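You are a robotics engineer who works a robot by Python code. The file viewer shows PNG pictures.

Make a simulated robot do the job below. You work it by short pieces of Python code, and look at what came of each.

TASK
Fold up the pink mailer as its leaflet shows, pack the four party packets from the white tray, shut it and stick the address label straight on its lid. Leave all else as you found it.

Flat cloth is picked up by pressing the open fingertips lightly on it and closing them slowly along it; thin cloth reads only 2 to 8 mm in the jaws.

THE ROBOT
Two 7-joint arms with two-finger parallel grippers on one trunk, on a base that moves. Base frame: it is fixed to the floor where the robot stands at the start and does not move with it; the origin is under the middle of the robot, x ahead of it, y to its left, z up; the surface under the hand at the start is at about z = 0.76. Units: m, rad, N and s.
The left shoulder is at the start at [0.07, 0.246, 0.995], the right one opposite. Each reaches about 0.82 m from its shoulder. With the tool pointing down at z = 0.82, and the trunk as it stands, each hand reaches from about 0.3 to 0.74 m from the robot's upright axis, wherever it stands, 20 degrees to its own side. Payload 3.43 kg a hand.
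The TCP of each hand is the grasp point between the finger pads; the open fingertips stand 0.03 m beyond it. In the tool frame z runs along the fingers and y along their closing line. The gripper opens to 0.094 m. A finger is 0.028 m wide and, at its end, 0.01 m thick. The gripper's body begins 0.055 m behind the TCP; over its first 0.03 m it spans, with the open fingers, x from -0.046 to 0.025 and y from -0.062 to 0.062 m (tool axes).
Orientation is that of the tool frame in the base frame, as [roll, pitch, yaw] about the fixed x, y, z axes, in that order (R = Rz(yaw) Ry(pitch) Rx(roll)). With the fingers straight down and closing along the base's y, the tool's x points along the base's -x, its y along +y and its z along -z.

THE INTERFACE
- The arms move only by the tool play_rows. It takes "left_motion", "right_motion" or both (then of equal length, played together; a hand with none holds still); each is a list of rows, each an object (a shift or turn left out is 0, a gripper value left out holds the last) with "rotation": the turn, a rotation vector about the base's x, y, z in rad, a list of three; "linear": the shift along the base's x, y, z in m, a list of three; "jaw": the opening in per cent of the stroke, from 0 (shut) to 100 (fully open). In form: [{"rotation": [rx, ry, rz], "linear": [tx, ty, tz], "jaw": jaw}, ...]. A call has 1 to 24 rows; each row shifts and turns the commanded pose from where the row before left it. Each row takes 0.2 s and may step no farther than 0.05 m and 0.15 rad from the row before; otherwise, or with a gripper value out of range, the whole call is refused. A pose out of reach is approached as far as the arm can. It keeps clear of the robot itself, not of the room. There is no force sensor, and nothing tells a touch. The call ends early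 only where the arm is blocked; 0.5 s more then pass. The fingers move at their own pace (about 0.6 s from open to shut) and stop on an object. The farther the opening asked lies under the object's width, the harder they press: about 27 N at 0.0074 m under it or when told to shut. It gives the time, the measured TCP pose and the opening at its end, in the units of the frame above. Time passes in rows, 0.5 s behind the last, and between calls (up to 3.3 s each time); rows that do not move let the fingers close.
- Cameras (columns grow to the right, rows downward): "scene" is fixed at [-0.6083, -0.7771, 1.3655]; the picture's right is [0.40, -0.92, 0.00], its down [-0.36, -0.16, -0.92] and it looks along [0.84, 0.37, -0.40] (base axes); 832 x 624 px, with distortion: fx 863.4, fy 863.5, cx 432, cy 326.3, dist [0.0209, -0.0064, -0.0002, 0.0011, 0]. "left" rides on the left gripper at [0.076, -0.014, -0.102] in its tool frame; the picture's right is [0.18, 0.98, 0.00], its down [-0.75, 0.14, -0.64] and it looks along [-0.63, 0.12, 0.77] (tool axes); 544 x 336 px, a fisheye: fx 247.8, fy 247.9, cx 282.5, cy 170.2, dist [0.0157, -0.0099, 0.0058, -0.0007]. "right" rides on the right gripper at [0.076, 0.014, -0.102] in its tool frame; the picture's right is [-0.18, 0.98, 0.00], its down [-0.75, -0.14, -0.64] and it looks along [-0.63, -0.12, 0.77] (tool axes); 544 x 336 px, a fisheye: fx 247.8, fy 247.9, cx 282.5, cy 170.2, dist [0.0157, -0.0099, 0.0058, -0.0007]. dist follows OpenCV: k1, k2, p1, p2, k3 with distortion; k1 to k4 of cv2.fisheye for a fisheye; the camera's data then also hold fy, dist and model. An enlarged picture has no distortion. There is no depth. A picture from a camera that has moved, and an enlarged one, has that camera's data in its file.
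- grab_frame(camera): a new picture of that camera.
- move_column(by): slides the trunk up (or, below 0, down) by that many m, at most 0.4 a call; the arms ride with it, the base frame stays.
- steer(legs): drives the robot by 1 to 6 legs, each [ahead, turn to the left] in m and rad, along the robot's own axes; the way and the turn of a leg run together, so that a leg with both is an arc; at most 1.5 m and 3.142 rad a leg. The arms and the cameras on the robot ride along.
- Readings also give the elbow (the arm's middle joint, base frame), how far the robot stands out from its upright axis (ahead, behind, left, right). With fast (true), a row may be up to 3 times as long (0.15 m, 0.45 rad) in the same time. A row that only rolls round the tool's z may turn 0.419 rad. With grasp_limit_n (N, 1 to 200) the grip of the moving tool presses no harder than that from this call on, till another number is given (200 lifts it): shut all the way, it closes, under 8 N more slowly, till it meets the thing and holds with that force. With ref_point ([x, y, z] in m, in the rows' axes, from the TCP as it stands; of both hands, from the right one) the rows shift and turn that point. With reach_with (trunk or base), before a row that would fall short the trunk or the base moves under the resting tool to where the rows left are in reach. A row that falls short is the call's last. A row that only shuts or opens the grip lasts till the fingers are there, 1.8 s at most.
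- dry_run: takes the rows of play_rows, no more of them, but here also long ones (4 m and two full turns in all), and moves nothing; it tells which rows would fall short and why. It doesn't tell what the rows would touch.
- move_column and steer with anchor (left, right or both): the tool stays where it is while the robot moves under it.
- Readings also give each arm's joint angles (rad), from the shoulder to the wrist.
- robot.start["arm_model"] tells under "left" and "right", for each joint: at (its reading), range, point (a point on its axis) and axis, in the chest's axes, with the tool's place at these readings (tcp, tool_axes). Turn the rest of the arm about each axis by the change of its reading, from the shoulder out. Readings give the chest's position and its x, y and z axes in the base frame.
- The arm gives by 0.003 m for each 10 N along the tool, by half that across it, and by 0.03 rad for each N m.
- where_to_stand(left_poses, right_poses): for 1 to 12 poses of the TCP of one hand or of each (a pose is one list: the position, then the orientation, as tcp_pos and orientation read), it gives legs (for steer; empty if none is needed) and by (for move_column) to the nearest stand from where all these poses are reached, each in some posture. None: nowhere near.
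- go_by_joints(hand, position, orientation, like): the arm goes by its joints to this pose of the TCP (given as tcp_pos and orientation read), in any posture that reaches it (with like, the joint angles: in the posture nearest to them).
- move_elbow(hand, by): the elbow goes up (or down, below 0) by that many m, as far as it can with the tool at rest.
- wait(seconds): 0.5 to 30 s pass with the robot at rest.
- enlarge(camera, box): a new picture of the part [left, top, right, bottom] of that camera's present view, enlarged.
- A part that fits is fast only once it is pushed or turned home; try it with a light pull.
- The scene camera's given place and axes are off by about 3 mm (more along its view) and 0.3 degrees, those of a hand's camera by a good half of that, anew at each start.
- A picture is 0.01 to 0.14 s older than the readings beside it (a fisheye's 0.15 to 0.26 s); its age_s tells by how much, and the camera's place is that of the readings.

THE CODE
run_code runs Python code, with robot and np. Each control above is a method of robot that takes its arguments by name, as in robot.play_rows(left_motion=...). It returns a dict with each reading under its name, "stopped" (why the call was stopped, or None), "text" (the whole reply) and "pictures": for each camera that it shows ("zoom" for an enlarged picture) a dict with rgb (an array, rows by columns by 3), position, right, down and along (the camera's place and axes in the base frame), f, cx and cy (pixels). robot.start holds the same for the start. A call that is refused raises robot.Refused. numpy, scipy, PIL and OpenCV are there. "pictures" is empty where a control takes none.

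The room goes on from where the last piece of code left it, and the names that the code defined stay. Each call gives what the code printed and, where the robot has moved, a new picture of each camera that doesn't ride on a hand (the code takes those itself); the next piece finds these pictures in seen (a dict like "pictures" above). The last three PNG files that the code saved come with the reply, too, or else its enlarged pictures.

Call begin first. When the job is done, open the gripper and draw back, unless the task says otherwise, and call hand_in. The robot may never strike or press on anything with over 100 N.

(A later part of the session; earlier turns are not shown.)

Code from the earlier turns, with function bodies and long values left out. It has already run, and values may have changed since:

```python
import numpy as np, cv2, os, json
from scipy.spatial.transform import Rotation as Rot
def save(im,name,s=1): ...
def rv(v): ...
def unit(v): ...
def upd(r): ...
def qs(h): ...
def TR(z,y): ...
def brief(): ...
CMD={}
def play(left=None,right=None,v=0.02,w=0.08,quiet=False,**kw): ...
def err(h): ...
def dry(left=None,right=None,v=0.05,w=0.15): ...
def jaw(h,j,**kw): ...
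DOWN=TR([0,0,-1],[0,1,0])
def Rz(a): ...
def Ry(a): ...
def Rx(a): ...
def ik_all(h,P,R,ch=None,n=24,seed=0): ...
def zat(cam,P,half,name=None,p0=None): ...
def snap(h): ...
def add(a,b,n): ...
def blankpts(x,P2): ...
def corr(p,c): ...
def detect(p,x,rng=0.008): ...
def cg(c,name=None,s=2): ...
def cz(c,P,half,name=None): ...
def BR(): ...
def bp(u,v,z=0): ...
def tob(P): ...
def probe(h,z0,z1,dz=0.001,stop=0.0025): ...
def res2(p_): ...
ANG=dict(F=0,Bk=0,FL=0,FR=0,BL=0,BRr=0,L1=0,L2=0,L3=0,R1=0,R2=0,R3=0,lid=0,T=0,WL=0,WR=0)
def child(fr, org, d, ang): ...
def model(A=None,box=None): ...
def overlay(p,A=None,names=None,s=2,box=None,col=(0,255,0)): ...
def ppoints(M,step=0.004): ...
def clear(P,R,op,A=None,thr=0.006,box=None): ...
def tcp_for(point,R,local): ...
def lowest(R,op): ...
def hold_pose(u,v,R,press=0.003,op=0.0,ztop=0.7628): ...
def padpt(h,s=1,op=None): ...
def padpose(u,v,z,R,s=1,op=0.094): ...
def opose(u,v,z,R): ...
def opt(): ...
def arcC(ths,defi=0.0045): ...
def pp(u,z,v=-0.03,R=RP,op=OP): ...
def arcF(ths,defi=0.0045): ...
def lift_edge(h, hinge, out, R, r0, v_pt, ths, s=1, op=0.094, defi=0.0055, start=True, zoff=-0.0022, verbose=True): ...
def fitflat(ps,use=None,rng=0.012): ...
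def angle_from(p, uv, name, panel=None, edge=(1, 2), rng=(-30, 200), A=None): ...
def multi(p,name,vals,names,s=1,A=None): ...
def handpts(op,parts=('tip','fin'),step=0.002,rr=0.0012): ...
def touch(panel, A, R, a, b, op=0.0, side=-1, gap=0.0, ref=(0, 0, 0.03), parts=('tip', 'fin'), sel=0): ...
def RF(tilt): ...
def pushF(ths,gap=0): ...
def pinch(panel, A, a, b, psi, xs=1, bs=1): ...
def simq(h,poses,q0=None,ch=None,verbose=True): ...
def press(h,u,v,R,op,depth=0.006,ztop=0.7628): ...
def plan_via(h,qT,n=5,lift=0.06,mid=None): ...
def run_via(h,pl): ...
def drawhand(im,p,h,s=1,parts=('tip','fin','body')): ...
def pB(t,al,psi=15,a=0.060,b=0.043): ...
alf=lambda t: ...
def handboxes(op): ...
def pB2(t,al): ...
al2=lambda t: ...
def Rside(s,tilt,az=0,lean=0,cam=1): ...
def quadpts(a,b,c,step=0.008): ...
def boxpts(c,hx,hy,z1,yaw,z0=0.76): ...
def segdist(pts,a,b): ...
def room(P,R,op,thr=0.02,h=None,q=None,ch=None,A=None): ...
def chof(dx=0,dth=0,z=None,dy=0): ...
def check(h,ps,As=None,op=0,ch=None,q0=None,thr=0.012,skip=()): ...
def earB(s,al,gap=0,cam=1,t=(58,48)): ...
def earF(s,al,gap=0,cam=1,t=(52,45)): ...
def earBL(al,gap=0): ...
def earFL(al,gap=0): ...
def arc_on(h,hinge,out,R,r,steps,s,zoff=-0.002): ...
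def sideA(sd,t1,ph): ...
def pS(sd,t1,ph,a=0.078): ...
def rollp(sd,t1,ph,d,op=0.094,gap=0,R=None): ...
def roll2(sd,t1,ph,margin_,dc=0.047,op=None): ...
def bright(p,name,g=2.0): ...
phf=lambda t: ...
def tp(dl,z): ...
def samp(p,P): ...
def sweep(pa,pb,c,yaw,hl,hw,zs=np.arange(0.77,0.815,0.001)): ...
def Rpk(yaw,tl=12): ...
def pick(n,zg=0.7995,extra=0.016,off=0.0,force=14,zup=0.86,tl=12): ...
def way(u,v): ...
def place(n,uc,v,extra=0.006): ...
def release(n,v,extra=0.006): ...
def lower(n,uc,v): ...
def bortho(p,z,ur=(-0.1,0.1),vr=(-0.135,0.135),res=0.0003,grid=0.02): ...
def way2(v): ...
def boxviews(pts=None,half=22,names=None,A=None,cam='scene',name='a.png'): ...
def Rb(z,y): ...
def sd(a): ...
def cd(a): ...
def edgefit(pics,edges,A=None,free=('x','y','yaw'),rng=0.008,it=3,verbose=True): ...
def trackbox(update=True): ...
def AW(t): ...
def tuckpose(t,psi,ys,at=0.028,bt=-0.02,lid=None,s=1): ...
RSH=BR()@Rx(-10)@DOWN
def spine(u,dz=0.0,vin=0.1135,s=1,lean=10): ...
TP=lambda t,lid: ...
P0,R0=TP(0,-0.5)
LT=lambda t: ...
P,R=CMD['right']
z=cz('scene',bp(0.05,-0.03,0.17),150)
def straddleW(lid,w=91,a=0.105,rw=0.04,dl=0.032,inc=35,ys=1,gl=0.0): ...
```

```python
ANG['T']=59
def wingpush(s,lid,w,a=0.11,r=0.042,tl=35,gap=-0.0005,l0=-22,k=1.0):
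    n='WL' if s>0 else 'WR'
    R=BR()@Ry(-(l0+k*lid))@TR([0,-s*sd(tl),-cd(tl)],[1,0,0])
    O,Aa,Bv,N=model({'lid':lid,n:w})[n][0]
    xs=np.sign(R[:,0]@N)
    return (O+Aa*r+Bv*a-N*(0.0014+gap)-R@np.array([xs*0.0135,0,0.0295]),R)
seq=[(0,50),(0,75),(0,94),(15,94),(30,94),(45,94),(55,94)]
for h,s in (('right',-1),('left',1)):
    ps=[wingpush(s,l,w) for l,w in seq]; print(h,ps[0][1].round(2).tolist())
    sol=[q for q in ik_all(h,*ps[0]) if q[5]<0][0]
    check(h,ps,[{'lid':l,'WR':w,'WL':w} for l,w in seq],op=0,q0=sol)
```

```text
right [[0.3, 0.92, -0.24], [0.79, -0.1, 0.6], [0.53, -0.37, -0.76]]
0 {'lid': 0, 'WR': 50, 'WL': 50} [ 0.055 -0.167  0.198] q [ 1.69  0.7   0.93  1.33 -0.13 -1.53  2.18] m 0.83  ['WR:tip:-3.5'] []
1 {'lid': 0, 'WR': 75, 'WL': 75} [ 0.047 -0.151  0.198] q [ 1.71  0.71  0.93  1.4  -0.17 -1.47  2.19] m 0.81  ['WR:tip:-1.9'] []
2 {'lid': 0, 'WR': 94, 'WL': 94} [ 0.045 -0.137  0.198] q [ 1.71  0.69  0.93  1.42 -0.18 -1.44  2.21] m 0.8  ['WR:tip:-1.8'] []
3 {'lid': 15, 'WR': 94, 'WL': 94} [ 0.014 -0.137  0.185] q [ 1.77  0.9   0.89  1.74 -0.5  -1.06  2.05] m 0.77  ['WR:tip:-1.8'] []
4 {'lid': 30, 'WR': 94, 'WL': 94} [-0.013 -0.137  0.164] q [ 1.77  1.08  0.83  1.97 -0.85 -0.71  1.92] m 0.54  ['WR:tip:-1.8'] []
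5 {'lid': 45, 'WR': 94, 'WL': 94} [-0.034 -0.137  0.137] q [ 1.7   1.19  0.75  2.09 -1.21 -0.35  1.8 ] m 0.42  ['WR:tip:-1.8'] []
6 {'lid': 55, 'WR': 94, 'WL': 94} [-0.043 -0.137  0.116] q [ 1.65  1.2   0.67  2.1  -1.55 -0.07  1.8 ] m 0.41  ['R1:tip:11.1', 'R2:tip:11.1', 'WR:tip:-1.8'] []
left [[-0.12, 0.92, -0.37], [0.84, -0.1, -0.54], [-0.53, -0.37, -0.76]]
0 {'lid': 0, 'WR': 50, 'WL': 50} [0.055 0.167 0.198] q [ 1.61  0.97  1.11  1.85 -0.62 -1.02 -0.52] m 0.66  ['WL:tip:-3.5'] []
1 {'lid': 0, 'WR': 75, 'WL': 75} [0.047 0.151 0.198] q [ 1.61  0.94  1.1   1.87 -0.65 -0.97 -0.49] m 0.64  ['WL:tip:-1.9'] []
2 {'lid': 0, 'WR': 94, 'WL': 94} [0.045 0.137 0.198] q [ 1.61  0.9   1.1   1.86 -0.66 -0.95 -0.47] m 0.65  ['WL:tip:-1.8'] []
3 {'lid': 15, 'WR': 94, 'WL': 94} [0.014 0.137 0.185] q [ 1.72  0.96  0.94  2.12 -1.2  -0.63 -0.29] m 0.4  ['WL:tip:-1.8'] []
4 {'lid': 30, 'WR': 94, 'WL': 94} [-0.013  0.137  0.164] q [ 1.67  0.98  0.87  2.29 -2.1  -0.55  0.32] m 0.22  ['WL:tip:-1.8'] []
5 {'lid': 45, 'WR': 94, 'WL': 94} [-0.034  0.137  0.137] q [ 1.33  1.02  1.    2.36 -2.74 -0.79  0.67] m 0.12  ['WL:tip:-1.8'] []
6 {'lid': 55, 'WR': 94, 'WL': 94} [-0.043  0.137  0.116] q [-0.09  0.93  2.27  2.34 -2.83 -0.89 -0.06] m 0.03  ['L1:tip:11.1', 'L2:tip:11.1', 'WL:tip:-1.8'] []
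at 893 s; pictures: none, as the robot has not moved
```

```python
KW=dict(l0=-26,k=0.65,tl=32)
seq=[(0,42),(0,75),(0,94),(15,94),(30,94),(45,94),(55,94)]
qR=None
for h,s in (('right',-1),('left',1)):
    ps=[wingpush(s,l,w,**KW) for l,w in seq]
    sol=[q for q in ik_all(h,*ps[0]) if q[5]<0][0]
    check(h,ps,[{'lid':l,'WR':w,'WL':w} for l,w in seq],op=0,q0=sol)
PR0,RR0=wingpush(-1,0,42,**KW); PL0,RL0=wingpush(1,0,42,**KW)
aR=[(bp(-0.0,-0.22,0.26),Rot.from_rotvec(0.5*Rot.from_matrix(RR0@CMD['right'][1].T).as_rotvec()).as_matrix()@CMD['right'][1]),(bp(0.045,-0.21,0.215),RR0),(PR0,RR0)]
print('approach R'); check('right',aR,op=0.02)
aL=[spine(-0.03,0.015),(bp(-0.03,0.22,0.135),RSH),(bp(0.0,0.245,0.16),BR()@Rx(-18)@Rz(-45)@DOWN),(bp(0.045,0.21,0.2),RL0),(PL0,RL0)]
print('approach L'); check('left',aL,op=0.02); brief()
```

```text
0 {'lid': 0, 'WR': 42, 'WL': 42} [ 0.061 -0.17   0.199] q [ 1.69  0.62  0.91  1.23 -0.08 -1.64  2.24] m 0.76  ['WR:tip:-4.3'] []
1 {'lid': 0, 'WR': 75, 'WL': 75} [ 0.048 -0.15   0.199] q [ 1.71  0.64  0.91  1.34 -0.12 -1.56  2.26] m 0.74  ['WR:tip:-1.9'] []
2 {'lid': 0, 'WR': 94, 'WL': 94} [ 0.047 -0.137  0.199] q [ 1.72  0.63  0.91  1.36 -0.13 -1.53  2.28] m 0.73  ['WR:tip:-1.4'] []
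3 {'lid': 15, 'WR': 94, 'WL': 94} [ 0.017 -0.137  0.186] q [ 1.77  0.79  0.88  1.63 -0.38 -1.24  2.17] m 0.83  ['WR:tip:-1.4'] []
4 {'lid': 30, 'WR': 94, 'WL': 94} [-0.009 -0.137  0.165] q [ 1.79  0.92  0.83  1.83 -0.63 -0.97  2.09] m 0.69  ['WR:tip:-1.3'] []
5 {'lid': 45, 'WR': 94, 'WL': 94} [-0.028 -0.137  0.139] q [ 1.76  1.02  0.78  1.96 -0.89 -0.72  2.01] m 0.56  ['WR:tip:-1.0'] []
6 {'lid': 55, 'WR': 94, 'WL': 94} [-0.037 -0.137  0.12 ] q [ 1.72  1.06  0.74  2.   -1.07 -0.54  1.96] m 0.51  ['WR:tip:-0.7'] []
0 {'lid': 0, 'WR': 42, 'WL': 42} [0.061 0.17  0.199] q [ 1.59  0.93  1.14  1.77 -0.55 -1.15 -0.47] m 0.74  ['WL:tip:-4.3'] []
1 {'lid': 0, 'WR': 75, 'WL': 75} [0.048 0.15  0.199] q [ 1.59  0.9   1.14  1.81 -0.59 -1.1  -0.43] m 0.71  ['WL:tip:-1.9'] []
2 {'lid': 0, 'WR': 94, 'WL': 94} [0.047 0.137 0.199] q [ 1.59  0.86  1.14  1.8  -0.59 -1.07 -0.41] m 0.71  ['WL:tip:-1.4'] []
3 {'lid': 15, 'WR': 94, 'WL': 94} [0.017 0.137 0.186] q [ 1.64  0.92  1.05  2.01 -0.93 -0.84 -0.33] m 0.51  ['WL:tip:-1.4'] []
4 {'lid': 30, 'WR': 94, 'WL': 94} [-0.009  0.137  0.165] q [ 1.69  0.93  0.92  2.16 -1.39 -0.62 -0.11] m 0.35  ['WL:tip:-1.3'] []
5 {'lid': 45, 'WR': 94, 'WL': 94} [-0.028  0.137  0.139] q [ 1.62  0.92  0.87  2.25 -2.02 -0.58  0.32] m 0.26  ['WL:tip:-1.0'] []
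6 {'lid': 55, 'WR': 94, 'WL': 94} [-0.037  0.137  0.12 ] q [ 1.46  0.94  0.93  2.27 -2.37 -0.67  0.52] m 0.24  ['WL:tip:-0.7'] []
approach R
0 None [-0.   -0.22  0.26] q [ 1.62  1.38  1.26  1.9  -0.58 -1.15  1.71] m 0.61  [] []
1 None [ 0.045 -0.21   0.215] q [ 1.61  0.79  1.12  1.28 -0.2  -1.79  2.36] m 0.64  [] []
2 None [ 0.061 -0.17   0.199] q [ 1.57  0.68  1.13  1.23 -0.22 -1.72  2.36] m 0.64  ['WR:tip:7.2'] []
approach L
0 None [-0.03   0.169  0.11 ] q [ 2.19 -0.15  0.24  2.17 -0.68  0.09  1.09] m 0.25  [] []
1 None [-0.03   0.22   0.135] q [ 2.28  0.01  0.15  2.29 -0.78  0.08  1.01] m 0.22  [] []
2 None [0.    0.245 0.16 ] q [ 2.32  0.59  0.17  2.27 -1.29 -0.25  0.49] m 0.24  [] []
3 None [0.045 0.21  0.2  ] q [ 1.87  0.97  0.79  1.86 -0.41 -1.06 -0.66] m 0.65  [] []
4 None [0.061 0.17  0.199] q [ 1.82  0.84  0.84  1.77 -0.36 -1.03 -0.64] m 0.74  ['WL:tip:7.2'] []
left [ 0.3803 -0.3901  0.8573] z [-0.02 -0.19 -0.98] y [ 0.12  0.97 -0.19] open 0.0806 q [ 2.13 -0.17  0.22  2.15 -0.7   0.15  1.07] elb [ 0.38 -0.31  1.38]
right [ 0.3696 -0.7034  1.0395] z [ 0.62  0.72 -0.3 ] y [ 0.49 -0.06  0.87] open 0.0235 q [ 1.37  1.5   1.28  2.17 -0.05 -0.48  0.26] elb [-0.04 -0.94  1.23]
t 892.2 base [0.0125, -0.4006, -0.305] chest [0.0123, -0.399, 1.2488] stopped None
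at 893 s; pictures: none, as the robot has not moved
```

```python
play(right=[(aR[0][0],aR[0][1],0)]+aR[1:],v=0.025,w=0.12)
play(left=aL[:1],v=0.006,quiet=True)
play(left=[aL[1],(aL[2][0],aL[2][1],0)]+aL[3:],v=0.025,w=0.12)
brief(); trackbox()
robot.wait(seconds=0.5)
p=cg('left'); save(overlay(p,ANG,['lid','WL','L1','L2','F'],2),'a.png',1)
p=cg('right'); save(overlay(p,ANG,['lid','WR','R1','R2','F'],2),'b.png',1)
```

```text
right at [ 0.4325 -0.7384  0.9614] err mm [-1.8 -0.6  1.3] rot [-0.001  0.004 -0.004] open 0.0002 qm 0.66
left at [ 0.4703 -0.3994  0.9607] err mm [-1.8 -0.3  0.6] rot [0.001 0.001 0.003] open 0.0 qm 0.72
left [ 0.4703 -0.3994  0.9607] z [-0.43 -0.49 -0.76] y [ 0.89 -0.1  -0.44] open 0.0 q [ 1.83  0.84  0.83  1.79 -0.36 -1.01 -0.64] elb [ 0.41 -0.06  1.28]
right [ 0.4347 -0.7356  0.96  ] z [-0.31  0.57 -0.76] y [ 0.89 -0.1  -0.44] open 0.0002 q [ 1.57  0.69  1.13  1.24 -0.22 -1.71  2.36] elb [ 0.19 -0.88  1.24]
t 901.9 base [0.0125, -0.4006, -0.305] chest [0.0144, -0.3988, 1.2486] stopped None
box shift mm [0. 0.] dyaw 0.0 len 0.2461 match [0.99, 0.99] -> [ 0.3925 -0.5617  0.7614] -6.38
at 902 s; pictures: scene, a.png, b.png
```

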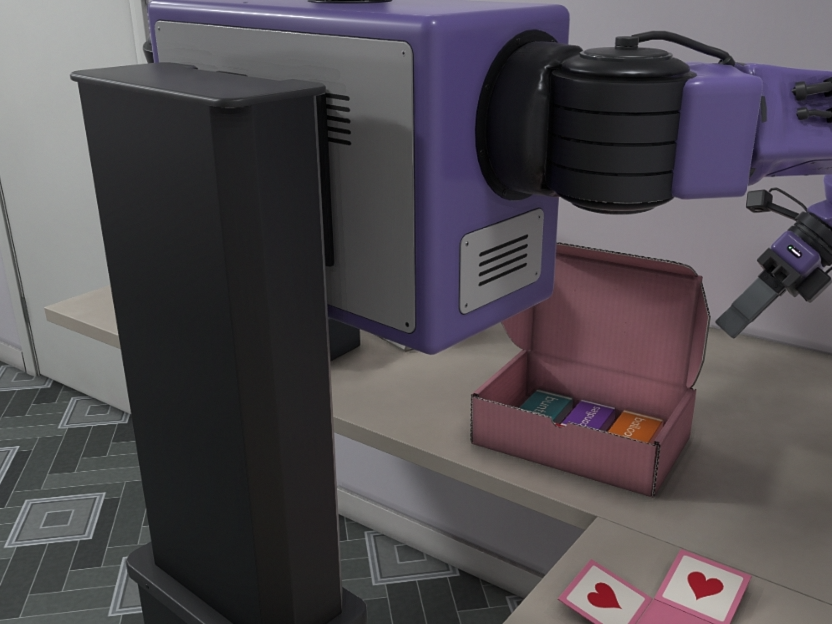

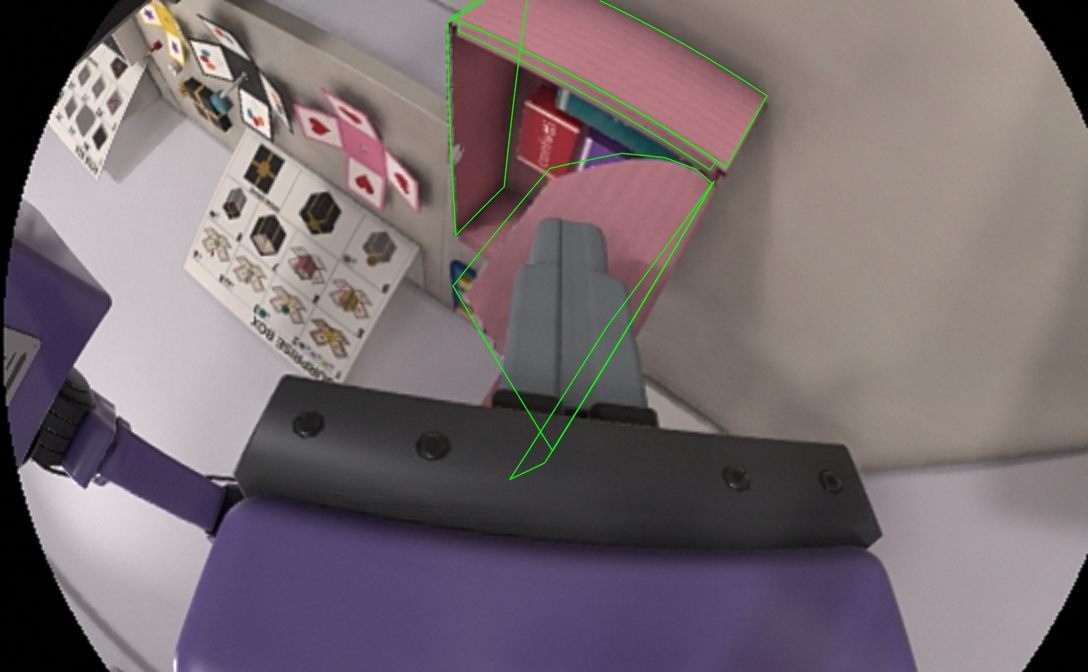

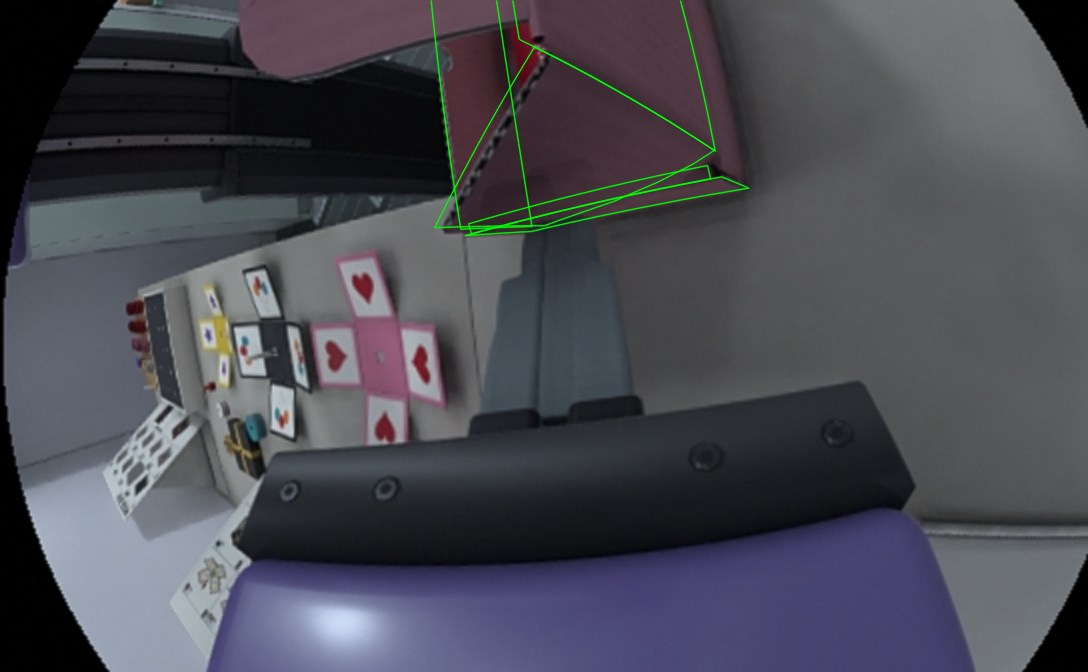

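```python
def both(seq,**kw):
    return play(left=[wingpush(1,l,w,**KW) for l,w in seq],right=[wingpush(-1,l,w,**KW) for l,w in seq],**kw)
both([(-1,55),(-1,65),(-1,75),(-1,85),(-1,96)],v=0.005)
trackbox()
robot.wait(seconds=0.5)
def wingviews(lid,vals=(86,91,96)):
    zl=cz('scene',bp(0.045,0.11,0.10),45); zr=cz('scene',bp(0.045,-0.11,0.13),70)
    save(np.hstack([multi(zl,'WL',vals,['WL','L2'],1,A={'lid':lid}),multi(zr,'WR',vals,['WR','R2'],1,A={'lid':lid})]),'a.png',1)
    p=cg('right'); save(multi(p,'WR',vals,['WR','R2'],2,A={'lid':lid}),'b.png',1)
wingviews(-1)
```

```text
left at [ 0.4553 -0.431   0.9615] err mm [-0.7  1.8  0.7] rot [-0.002 -0.003  0.005] open 0.0 qm 0.71
right at [ 0.4274 -0.7024  0.9609] err mm [ 1.5 -1.1  0.1] rot [-0.001  0.002 -0.007] open 0.0002 qm 0.6
box shift mm [-0.   0.1] dyaw 0.02 len 0.2462 match [0.99, 0.98] -> [ 0.3925 -0.5616  0.7614] -6.36
at 905 s; pictures: scene, a.png, b.png
```

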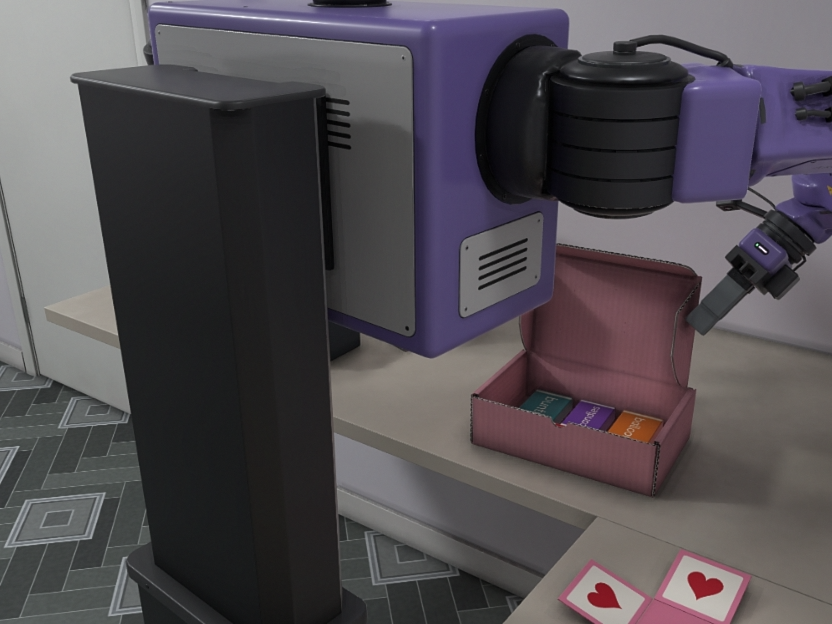

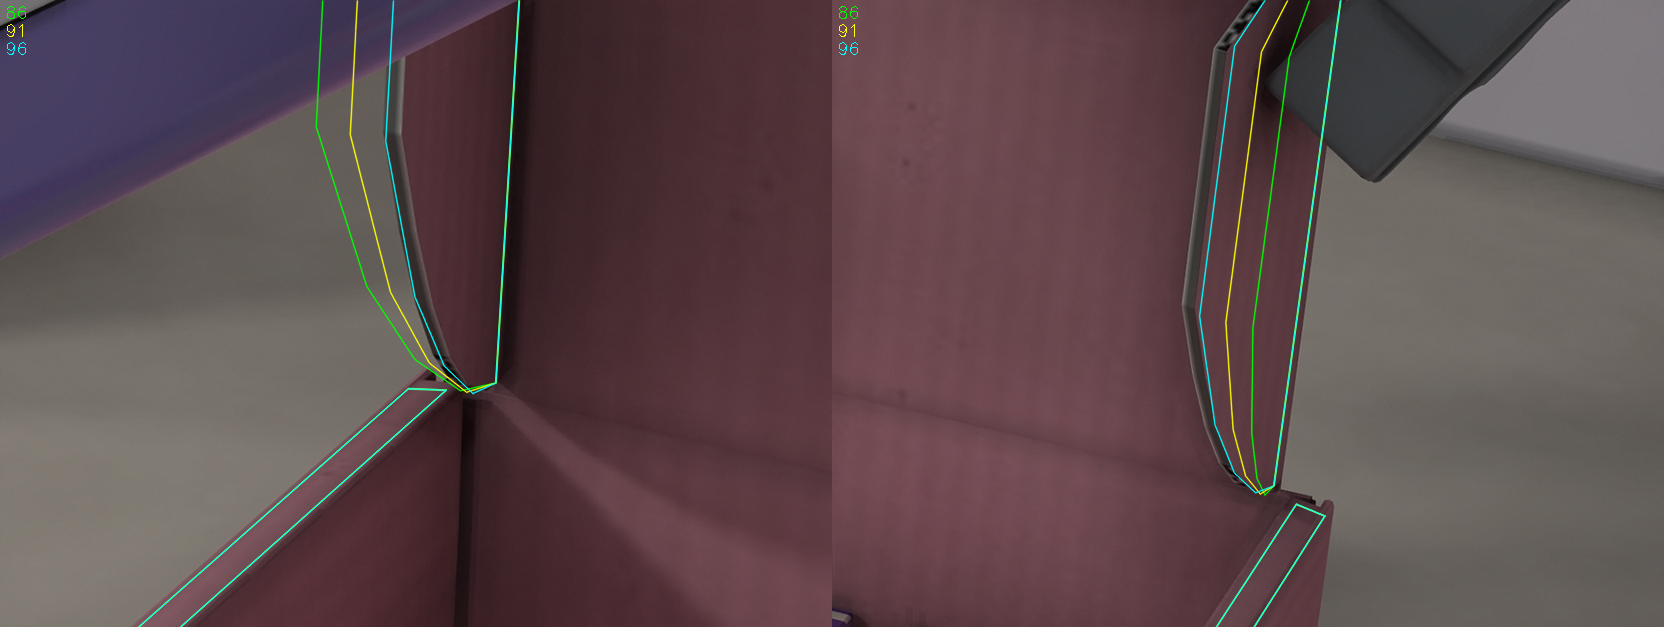

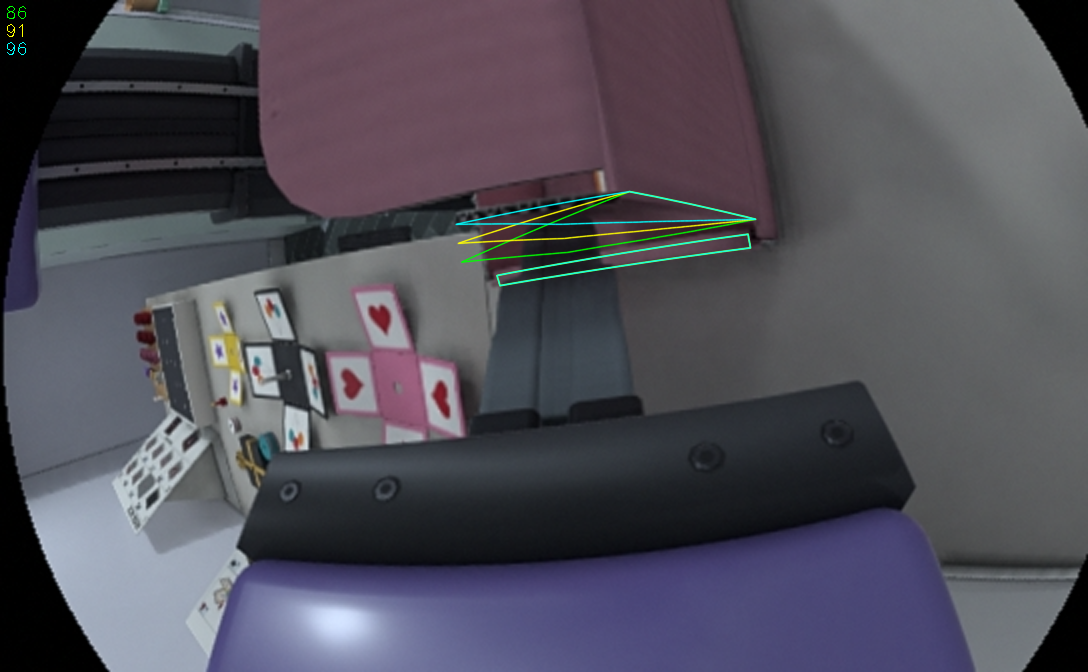

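```python
both([(l,94) for l in (2,6,10,14,18,22)],v=0.006)
trackbox(False)
robot.wait(seconds=0.5)
wingviews(22)
z=cz('scene',bp(0.02,-0.03,0.13),160); save(multi(z,'lid',[14,18,22],['lid','T','WR','F'],1,A={'WR':95}),'c.png',1)
```

```text
left at [ 0.4097 -0.4255  0.9404] err mm [-1.9  0.8  2.1] rot [0.002 0.002 0.006] open 0.0 qm 0.41
right at [ 0.3804 -0.698   0.9376] err mm [-0.9 -0.3 -0.7] rot [-0.     0.005 -0.008] open 0.0002 qm 0.74
box shift mm [-1.6  0.2] dyaw 0.18 len 0.2461 match [0.99, 0.98] -> [ 0.3909 -0.5612  0.7614] -6.18
at 910 s; pictures: scene, a.png, b.png, c.png
```

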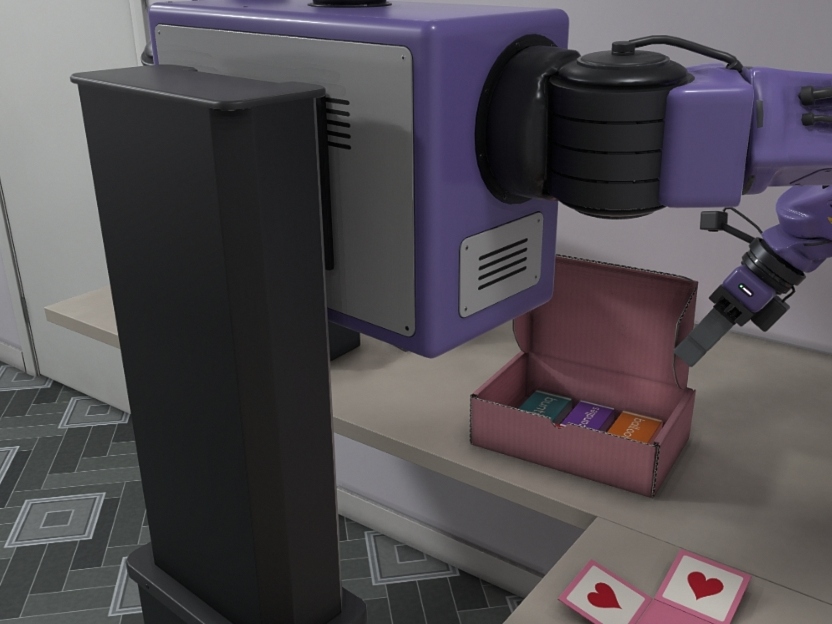

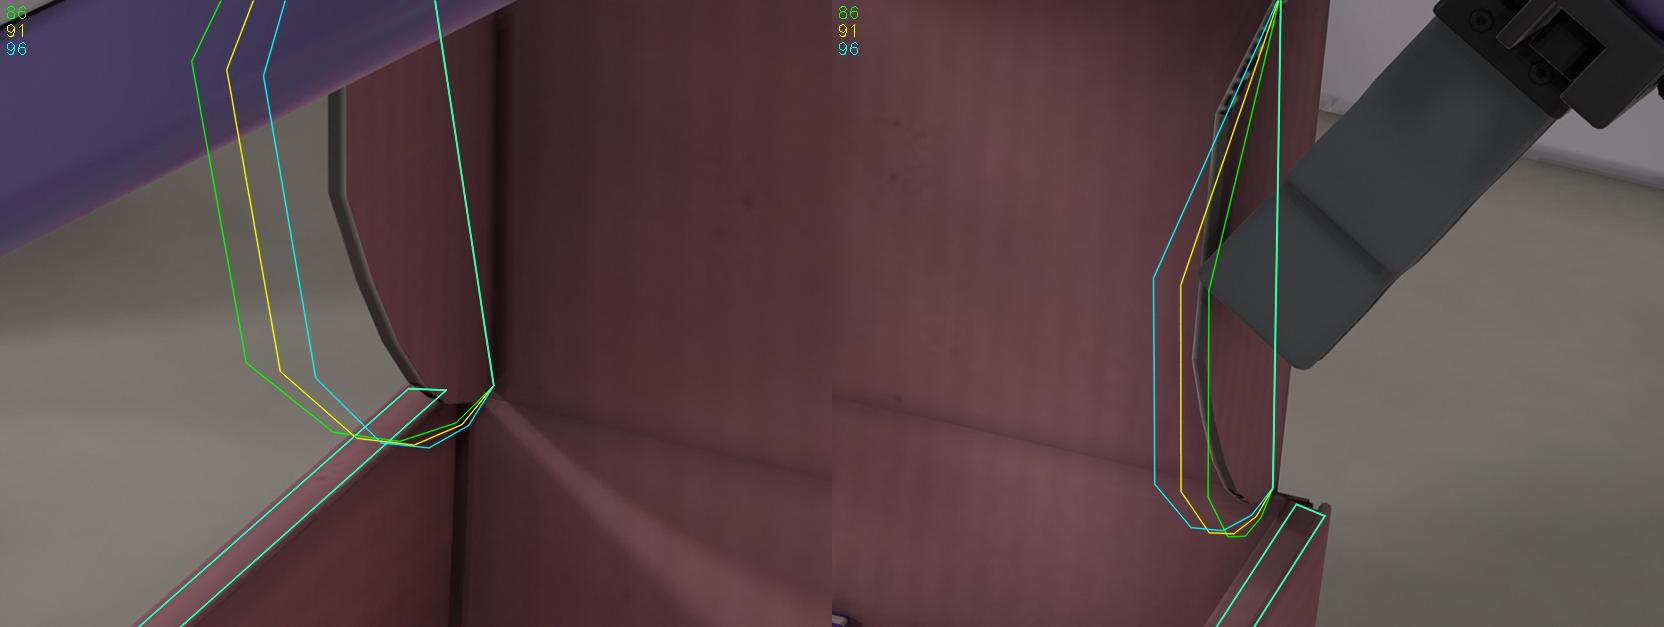

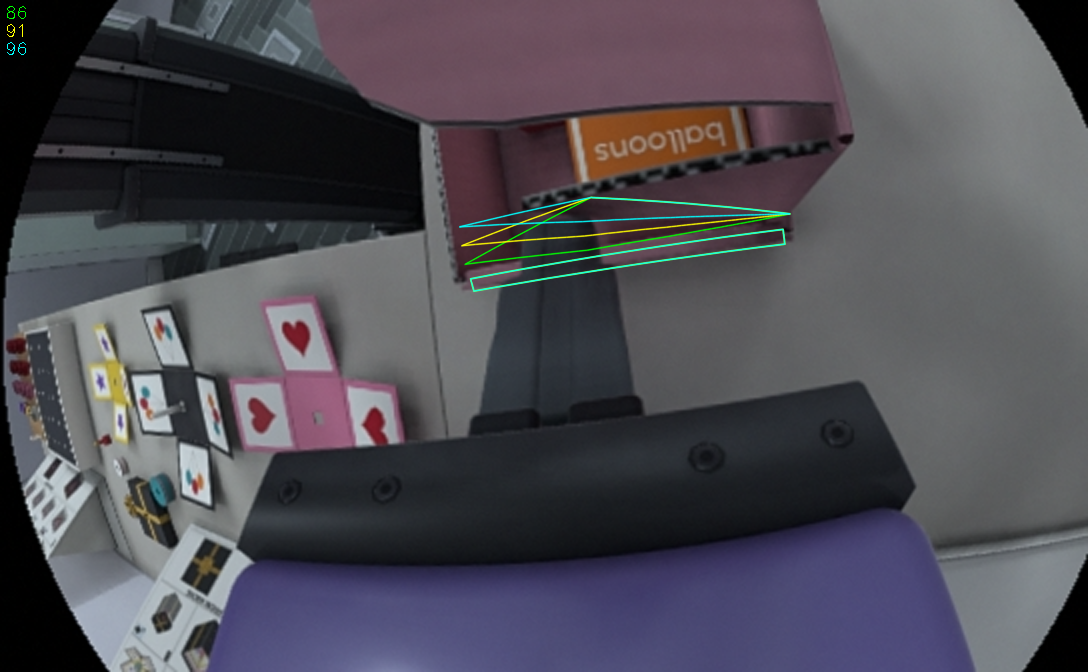

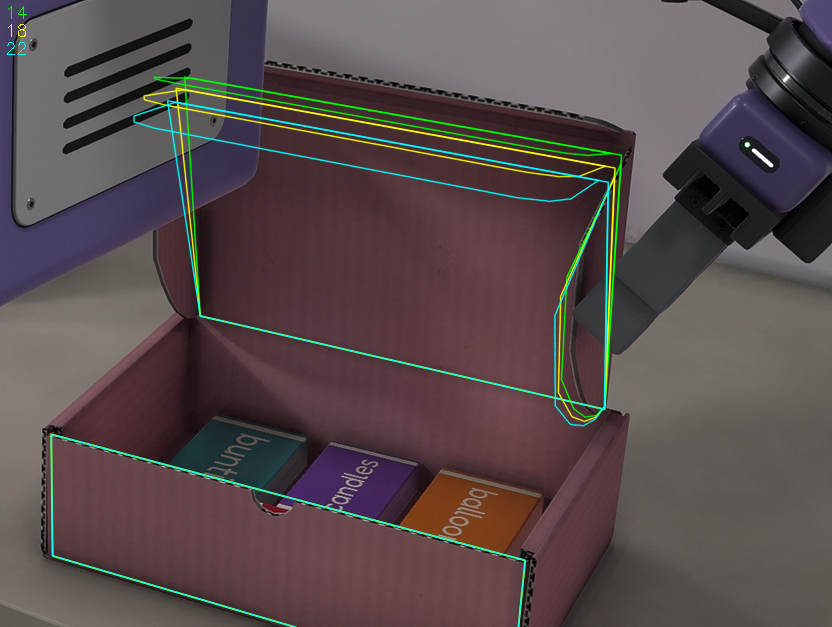

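```python
Pl,Rl=CMD['left']; Pr,Rr=CMD['right']; dv=BR()[:,1]; du=BR()[:,0]
play(left=[(Pl+dv*0.02+du*0.01,Rl),(Pl+dv*0.06+du*0.015,Rl)],right=[(Pr-dv*0.02+du*0.01,Rr),(Pr-dv*0.06+du*0.015,Rr)],v=0.008)
robot.wait(seconds=0.5); trackbox()
z=cz('scene',bp(0.04,-0.03,0.15),150); save(multi(z,'lid',[-2,0,2],['lid','T','WR','WL'],1),'c.png',1)
def strad(s,lid,w=94,t=59,ys=1,at=0.021,bt=0.085,d=0.058,pre=0.0,back=0.0):
    n='WL' if s>0 else 'WR'; M=model({'lid':lid,n:w,'T':t}); O,A,Bv,N=M['T'][0]; Ow,Aw,Bw,Nw=M[n][0]
    Pb=O+A*at+Bv*s*bt-N*(0.0014-pre); Pa=Pb+N*d
    Pa=Pa+Bv*(((Ow-Nw*0.0014)-Pa)@Nw)/(Bv@Nw)
    y=unit(Pb-Pa); z=unit(np.cross(A,y)); z*=np.sign(z@(-s*Bv)); R=TR(z,y*ys)
    return ((Pa+Pb)/2-z*0.0297-unit(z-s*Bv)*back,R,np.linalg.norm(Pb-Pa)/0.094*100)
lids=[0,15,30,45,55]
for h,s in (('right',-1),('left',1)):
  for ys in (1,-1):
    ps=[strad(s,0,ys=ys,back=0.045)]+[strad(s,l,ys=ys) for l in lids]; print(h,ys,round(ps[0][2],1),'x',ps[0][1][:,0].round(2),'z',ps[0][1][:,2].round(2))
    sol=[q for q in ik_all(h,*ps[0][:2]) if q[5]<0]
    check(h,ps,[{}]+[{'lid':l,'WR':94,'WL':94} for l in lids],op=ps[0][2]*0.00094,q0=sol[0])
brief()
```

```text
left at [ 0.4324 -0.3676  0.9402] err mm [-0.7  0.7  1.9] rot [0.001 0.002 0.006] open 0.0 qm 0.41
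right at [ 0.3891 -0.7577  0.9395] err mm [-0.5  1.3  1.2] rot [-0.     0.006 -0.007] open 0.0002 qm 0.85
box shift mm [-1.8  0.2] dyaw 0.14 len 0.2462 match [0.99, 0.98] -> [ 0.3907 -0.5612  0.7614] -6.22
right 1 67.0 x [-0.85  0.09  0.52] z [-0.1   0.94 -0.33]
0 {} [ 0.059 -0.169  0.232] q [ 1.42  0.83  1.23  1.2   0.29 -1.75  0.68] m 1.11  [] []
1 {'lid': 0, 'WR': 94, 'WL': 94} [ 0.055 -0.125  0.224] q [ 1.41  0.81  1.23  1.31  0.22 -1.59  0.64] m 1.2  ['lid:tip:5.8', 'T:tip:0.7', 'WR:tip:-1.0'] []
2 {'lid': 15, 'WR': 94, 'WL': 94} [ 0.016 -0.125  0.212] q [ 1.39  0.99  1.24  1.57  0.04 -1.35  0.32] m 0.95  ['lid:tip:5.8', 'T:tip:0.7', 'WR:tip:-1.0'] []
3 {'lid': 30, 'WR': 94, 'WL': 94} [-0.018 -0.125  0.191] q [ 1.3   1.13  1.27  1.74 -0.08 -1.15 -0.02] m 0.77  ['lid:tip:5.8', 'T:tip:0.7', 'WR:tip:-1.0'] []
4 {'lid': 45, 'WR': 94, 'WL': 94} [-0.045 -0.125  0.162] q [ 1.16  1.22  1.31  1.82 -0.11 -0.99 -0.43] m 0.69  ['lid:tip:5.8', 'T:tip:0.7', 'WR:tip:-1.0'] []
5 {'lid': 55, 'WR': 94, 'WL': 94} [-0.059 -0.125  0.139] q [ 1.04  1.24  1.35  1.83 -0.07 -0.91 -0.74] m 0.68  ['lid:tip:5.8', 'T:tip:0.7', 'WR:tip:-1.0'] []
right -1 67.0 x [ 0.85 -0.09 -0.52] z [-0.1   0.94 -0.33]
0 {} [ 0.059 -0.169  0.232] q [ 1.14  0.85  1.7   1.21  0.04 -1.84 -2.26] m 0.74  [] []
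1 {'lid': 0, 'WR': 94, 'WL': 94} [ 0.055 -0.125  0.224] q [ 1.11  0.83  1.7   1.31 -0.04 -1.69 -2.29] m 0.71  ['lid:tip:5.8', 'T:tip:0.7', 'WR:tip:-1.0'] []
2 {'lid': 15, 'WR': 94, 'WL': 94} [ 0.016 -0.125  0.212] q [ 1.    1.01  1.76  1.57 -0.2  -1.45 -2.6 ] m 0.4  ['lid:tip:5.8', 'T:tip:0.7', 'WR:tip:-1.0'] []
3 {'lid': 30, 'WR': 94, 'WL': 94} [-0.018 -0.125  0.191] q [ 0.86  1.14  1.81  1.74 -0.3  -1.25 -2.96] m 0.04  ['lid:tip:5.8', 'T:tip:0.7', 'WR:tip:-1.0'] []
4 {'lid': 45, 'WR': 94, 'WL': 94} [-0.045 -0.125  0.162] q [ 0.19  1.    2.54  1.82 -0.65 -1.34 -2.97] m 0.03 FAIL ['lid:tip:5.8', 'T:tip:0.7', 'WR:tip:-1.0'] []
5 {'lid': 55, 'WR': 94, 'WL': 94} [-0.059 -0.125  0.139] q [ 0.18  0.97  2.54  1.87 -0.81 -1.28 -2.97] m 0.03 FAIL ['lid:tip:5.8', 'T:tip:0.7', 'WR:tip:-1.0'] []
left 1 67.0 x [ 0.85 -0.09 -0.52] z [-0.3  -0.89 -0.33]
0 {} [0.059 0.169 0.232] q [ 0.76  1.17  1.97  1.88 -0.37 -1.   -2.33] m 0.59  [] []
1 {'lid': 0, 'WR': 94, 'WL': 94} [0.055 0.125 0.224] q [ 0.78  1.05  1.93  1.87 -0.49 -0.9  -2.28] m 0.64  ['lid:tip:5.8', 'T:tip:-0.1', 'WL:tip:-1.0'] []
2 {'lid': 15, 'WR': 94, 'WL': 94} [0.016 0.125 0.212] q [ 0.68  1.15  1.93  2.06 -0.69 -0.66 -2.5 ] m 0.45  ['lid:tip:5.8', 'T:tip:-0.1', 'WL:tip:-1.0'] []
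3 {'lid': 30, 'WR': 94, 'WL': 94} [-0.018  0.125  0.191] q [ 0.56  1.2   1.92  2.19 -0.91 -0.42 -2.75] m 0.25  ['lid:tip:5.8', 'T:tip:-0.1', 'WL:tip:-1.0'] []
4 {'lid': 45, 'WR': 94, 'WL': 94} [-0.045  0.125  0.162] q [ 0.26  1.18  2.06  2.23 -1.19 -0.25 -2.97] m 0.03  ['lid:tip:5.8', 'T:tip:-0.1', 'WL:tip:-1.0'] []
5 {'lid': 55, 'WR': 94, 'WL': 94} [-0.059  0.125  0.139] q [-0.27  0.95  2.54  2.22 -1.53 -0.42 -2.97] m 0.03 FAIL ['lid:tip:5.8', 'T:tip:-0.1', 'WL:tip:-1.0'] []
left -1 67.0 x [-0.85  0.09  0.52] z [-0.3  -0.89 -0.33]
0 {} [0.059 0.169 0.232] q [ 0.83  1.18  1.88  1.88 -0.33 -0.98  0.78] m 0.64  [] []
1 {'lid': 0, 'WR': 94, 'WL': 94} [0.055 0.125 0.224] q [ 0.86  1.07  1.84  1.87 -0.44 -0.88  0.82] m 0.65  ['lid:tip:5.8', 'T:tip:-0.1', 'WL:tip:-1.0'] []
2 {'lid': 15, 'WR': 94, 'WL': 94} [0.016 0.125 0.212] q [ 0.76  1.16  1.84  2.06 -0.65 -0.64  0.59] m 0.45  ['lid:tip:5.8', 'T:tip:-0.1', 'WL:tip:-1.0'] []
3 {'lid': 30, 'WR': 94, 'WL': 94} [-0.018  0.125  0.191] q [ 0.65  1.21  1.83  2.19 -0.86 -0.39  0.34] m 0.33  ['lid:tip:5.8', 'T:tip:-0.1', 'WL:tip:-1.0'] []
4 {'lid': 45, 'WR': 94, 'WL': 94} [-0.045  0.125  0.162] q [ 0.46  1.21  1.85  2.23 -1.02 -0.18 -0.  ] m 0.28  ['lid:tip:5.8', 'T:tip:-0.1', 'WL:tip:-1.0'] []
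5 {'lid': 55, 'WR': 94, 'WL': 94} [-0.059  0.125  0.139] q [ 0.18  1.15  2.03  2.21 -1.05 -0.11 -0.3 ] m 0.31  ['lid:tip:5.8', 'T:tip:-0.1', 'WL:tip:-1.0'] []
left [ 0.4324 -0.3676  0.9402] z [-0.23 -0.51 -0.83] y [ 0.97 -0.1  -0.2 ] open 0.0 q [ 2.01  0.98  0.6   2.11 -0.8  -0.65 -0.63] elb [ 0.39 -0.02  1.3 ]
right [ 0.3891 -0.7577  0.9395] z [-0.11  0.55 -0.83] y [ 0.97 -0.12 -0.21] open 0.0002 q [ 1.63  0.98  1.08  1.6  -0.51 -1.36  2.15] elb [ 0.11 -0.93  1.24]
t 911.9 base [0.0125, -0.4006, -0.305] chest [0.0129, -0.3995, 1.2434] stopped None
at 912 s; pictures: scene, c.png
```

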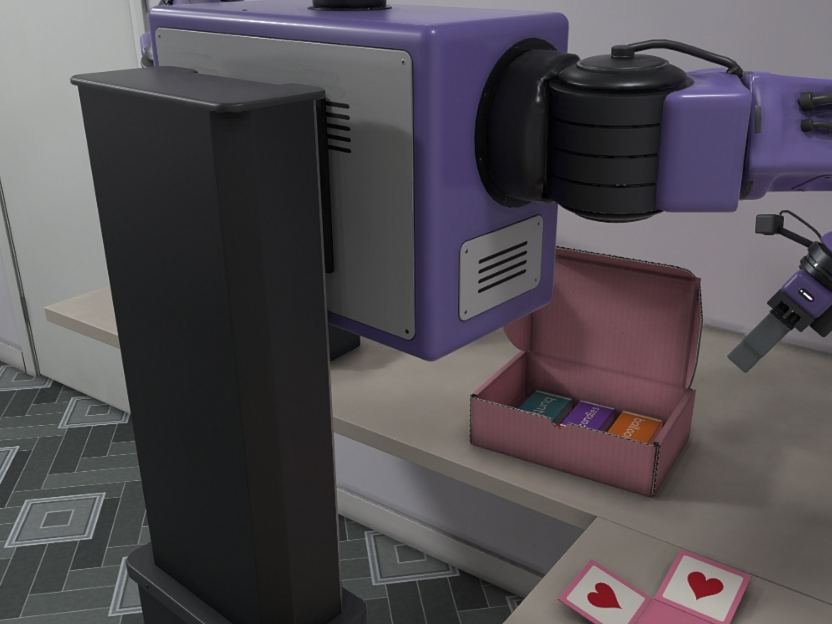

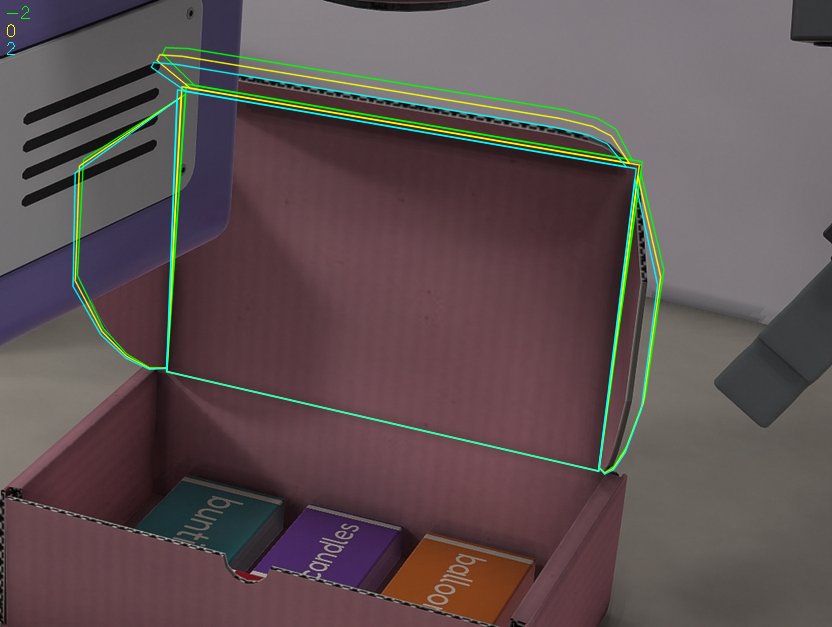

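```python
ANG.update(lid=2,WR=71,WL=69)
def slerp(R0,R1,s): return rv(s*Rot.from_matrix(R1@R0.T).as_rotvec())@R0
YS={1:-1,-1:1}
AP={}
for h,s in (('right',-1),('left',1)):
    P1,R1,j=strad(s,2,ys=YS[s],back=0.045); P0,R0=CMD[h]; out=BR()[:,1]*s
    AP[h]=[(P0+(P1-P0)*0.33+out*0.03,slerp(R0,R1,0.33),j),(P0+(P1-P0)*0.66+out*0.035,slerp(R0,R1,0.66),j),(P1+out*0.015,R1,j),(P1,R1,j)]
    check(h,AP[h]+[strad(s,l,ys=YS[s]) for l in (2,20,40,55)],[{}]*4+[{'lid':l,'WR':94,'WL':94} for l in (2,20,40,55)],op=0.063,skip=('lid','T','WR','WL'))
play(left=AP['left'],right=AP['right'],v=0.02,w=0.11)
robot.wait(seconds=0.6); brief()
p=cg('left'); save(overlay(p,ANG,['lid','WL','T','L2','F'],2),'a.png',1)
p=cg('right'); save(overlay(p,ANG,['lid','WR','T','R2','F'],2),'b.png',1)
```

```text
0 {} [ 0.031 -0.218  0.195] q [ 1.49  1.05  1.24  1.5  -0.33 -1.42  1.58] m 1.01  [] []
1 {} [ 0.043 -0.213  0.213] q [ 1.36  1.02  1.38  1.36 -0.08 -1.58  1.11] m 1.15  [] []
2 {} [ 0.054 -0.184  0.231] q [ 1.26  0.89  1.5   1.21  0.14 -1.81  0.76] m 1.05  [] []
3 {} [ 0.054 -0.169  0.231] q [ 1.26  0.88  1.5   1.25  0.12 -1.76  0.75] m 1.07  [] []
4 {'lid': 2, 'WR': 94, 'WL': 94} [ 0.05  -0.125  0.223] q [ 1.24  0.86  1.49  1.35  0.04 -1.6   0.72] m 1.07  [] []
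5 {'lid': 20, 'WR': 94, 'WL': 94} [ 0.004 -0.125  0.206] q [ 1.14  1.06  1.54  1.63 -0.14 -1.33  0.33] m 0.88  [] []
6 {'lid': 40, 'WR': 94, 'WL': 94} [-0.037 -0.125  0.173] q [ 0.96  1.21  1.6   1.81 -0.23 -1.08 -0.18] m 0.71  [] []
7 {'lid': 55, 'WR': 94, 'WL': 94} [-0.059 -0.125  0.139] q [ 0.78  1.25  1.64  1.83 -0.19 -0.94 -0.64] m 0.68  [] []
0 {} [0.032 0.217 0.195] q [ 1.96  1.06  0.64  1.95 -0.31 -0.91 -0.44] m 0.56  [] []
1 {} [0.043 0.213 0.213] q [ 1.91  1.08  0.64  1.87  0.06 -1.   -0.13] m 0.64  [] []
2 {} [0.054 0.184 0.231] q [ 1.87  1.08  0.64  1.91  0.35 -0.88  0.17] m 0.61  [] []
3 {} [0.054 0.169 0.231] q [ 1.85  1.04  0.67  1.91  0.37 -0.84  0.15] m 0.61  [] []
4 {'lid': 2, 'WR': 94, 'WL': 94} [0.05  0.125 0.223] q [ 1.76  0.93  0.75  1.9   0.42 -0.73  0.07] m 0.62  [] []
5 {'lid': 20, 'WR': 94, 'WL': 94} [0.004 0.125 0.206] q [ 1.66  1.07  0.81  2.11  0.28 -0.41 -0.37] m 0.4  [] []
6 {'lid': 40, 'WR': 94, 'WL': 94} [-0.037  0.125  0.173] q [ 1.14  1.2   1.19  2.23  0.18 -0.13 -0.97] m 0.29  [] []
7 {'lid': 55, 'WR': 94, 'WL': 94} [-0.059  0.125  0.139] q [ 0.43  1.19  1.77  2.21  0.09 -0.06 -1.41] m 0.31  [] []
left at [ 0.4614 -0.3988  0.9942] err mm [-1.2  0.5  1.9] rot [0.003 0.002 0.002] open 0.0632 qm 0.59
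right at [ 0.4251 -0.7346  0.992 ] err mm [-1.   0.2 -0.3] rot [ 0.     0.004 -0.001] open 0.0631 qm 1.09
left [ 0.4614 -0.3988  0.9942] z [-0.29 -0.89 -0.34] y [-0.41  0.44 -0.8 ] open 0.0632 q [ 1.87  1.04  0.65  1.92  0.37 -0.83  0.15] elb [ 0.38 -0.    1.27]
right [ 0.4251 -0.7346  0.992 ] z [-0.09  0.94 -0.34] y [0.5  0.34 0.8 ] open 0.0631 q [ 1.27  0.89  1.48  1.26  0.13 -1.75  0.74] elb [ 0.13 -0.91  1.18]
t 916.8 base [0.0125, -0.4006, -0.305] chest [0.0135, -0.399, 1.2428] stopped None
at 917 s; pictures: scene, a.png, b.png
```

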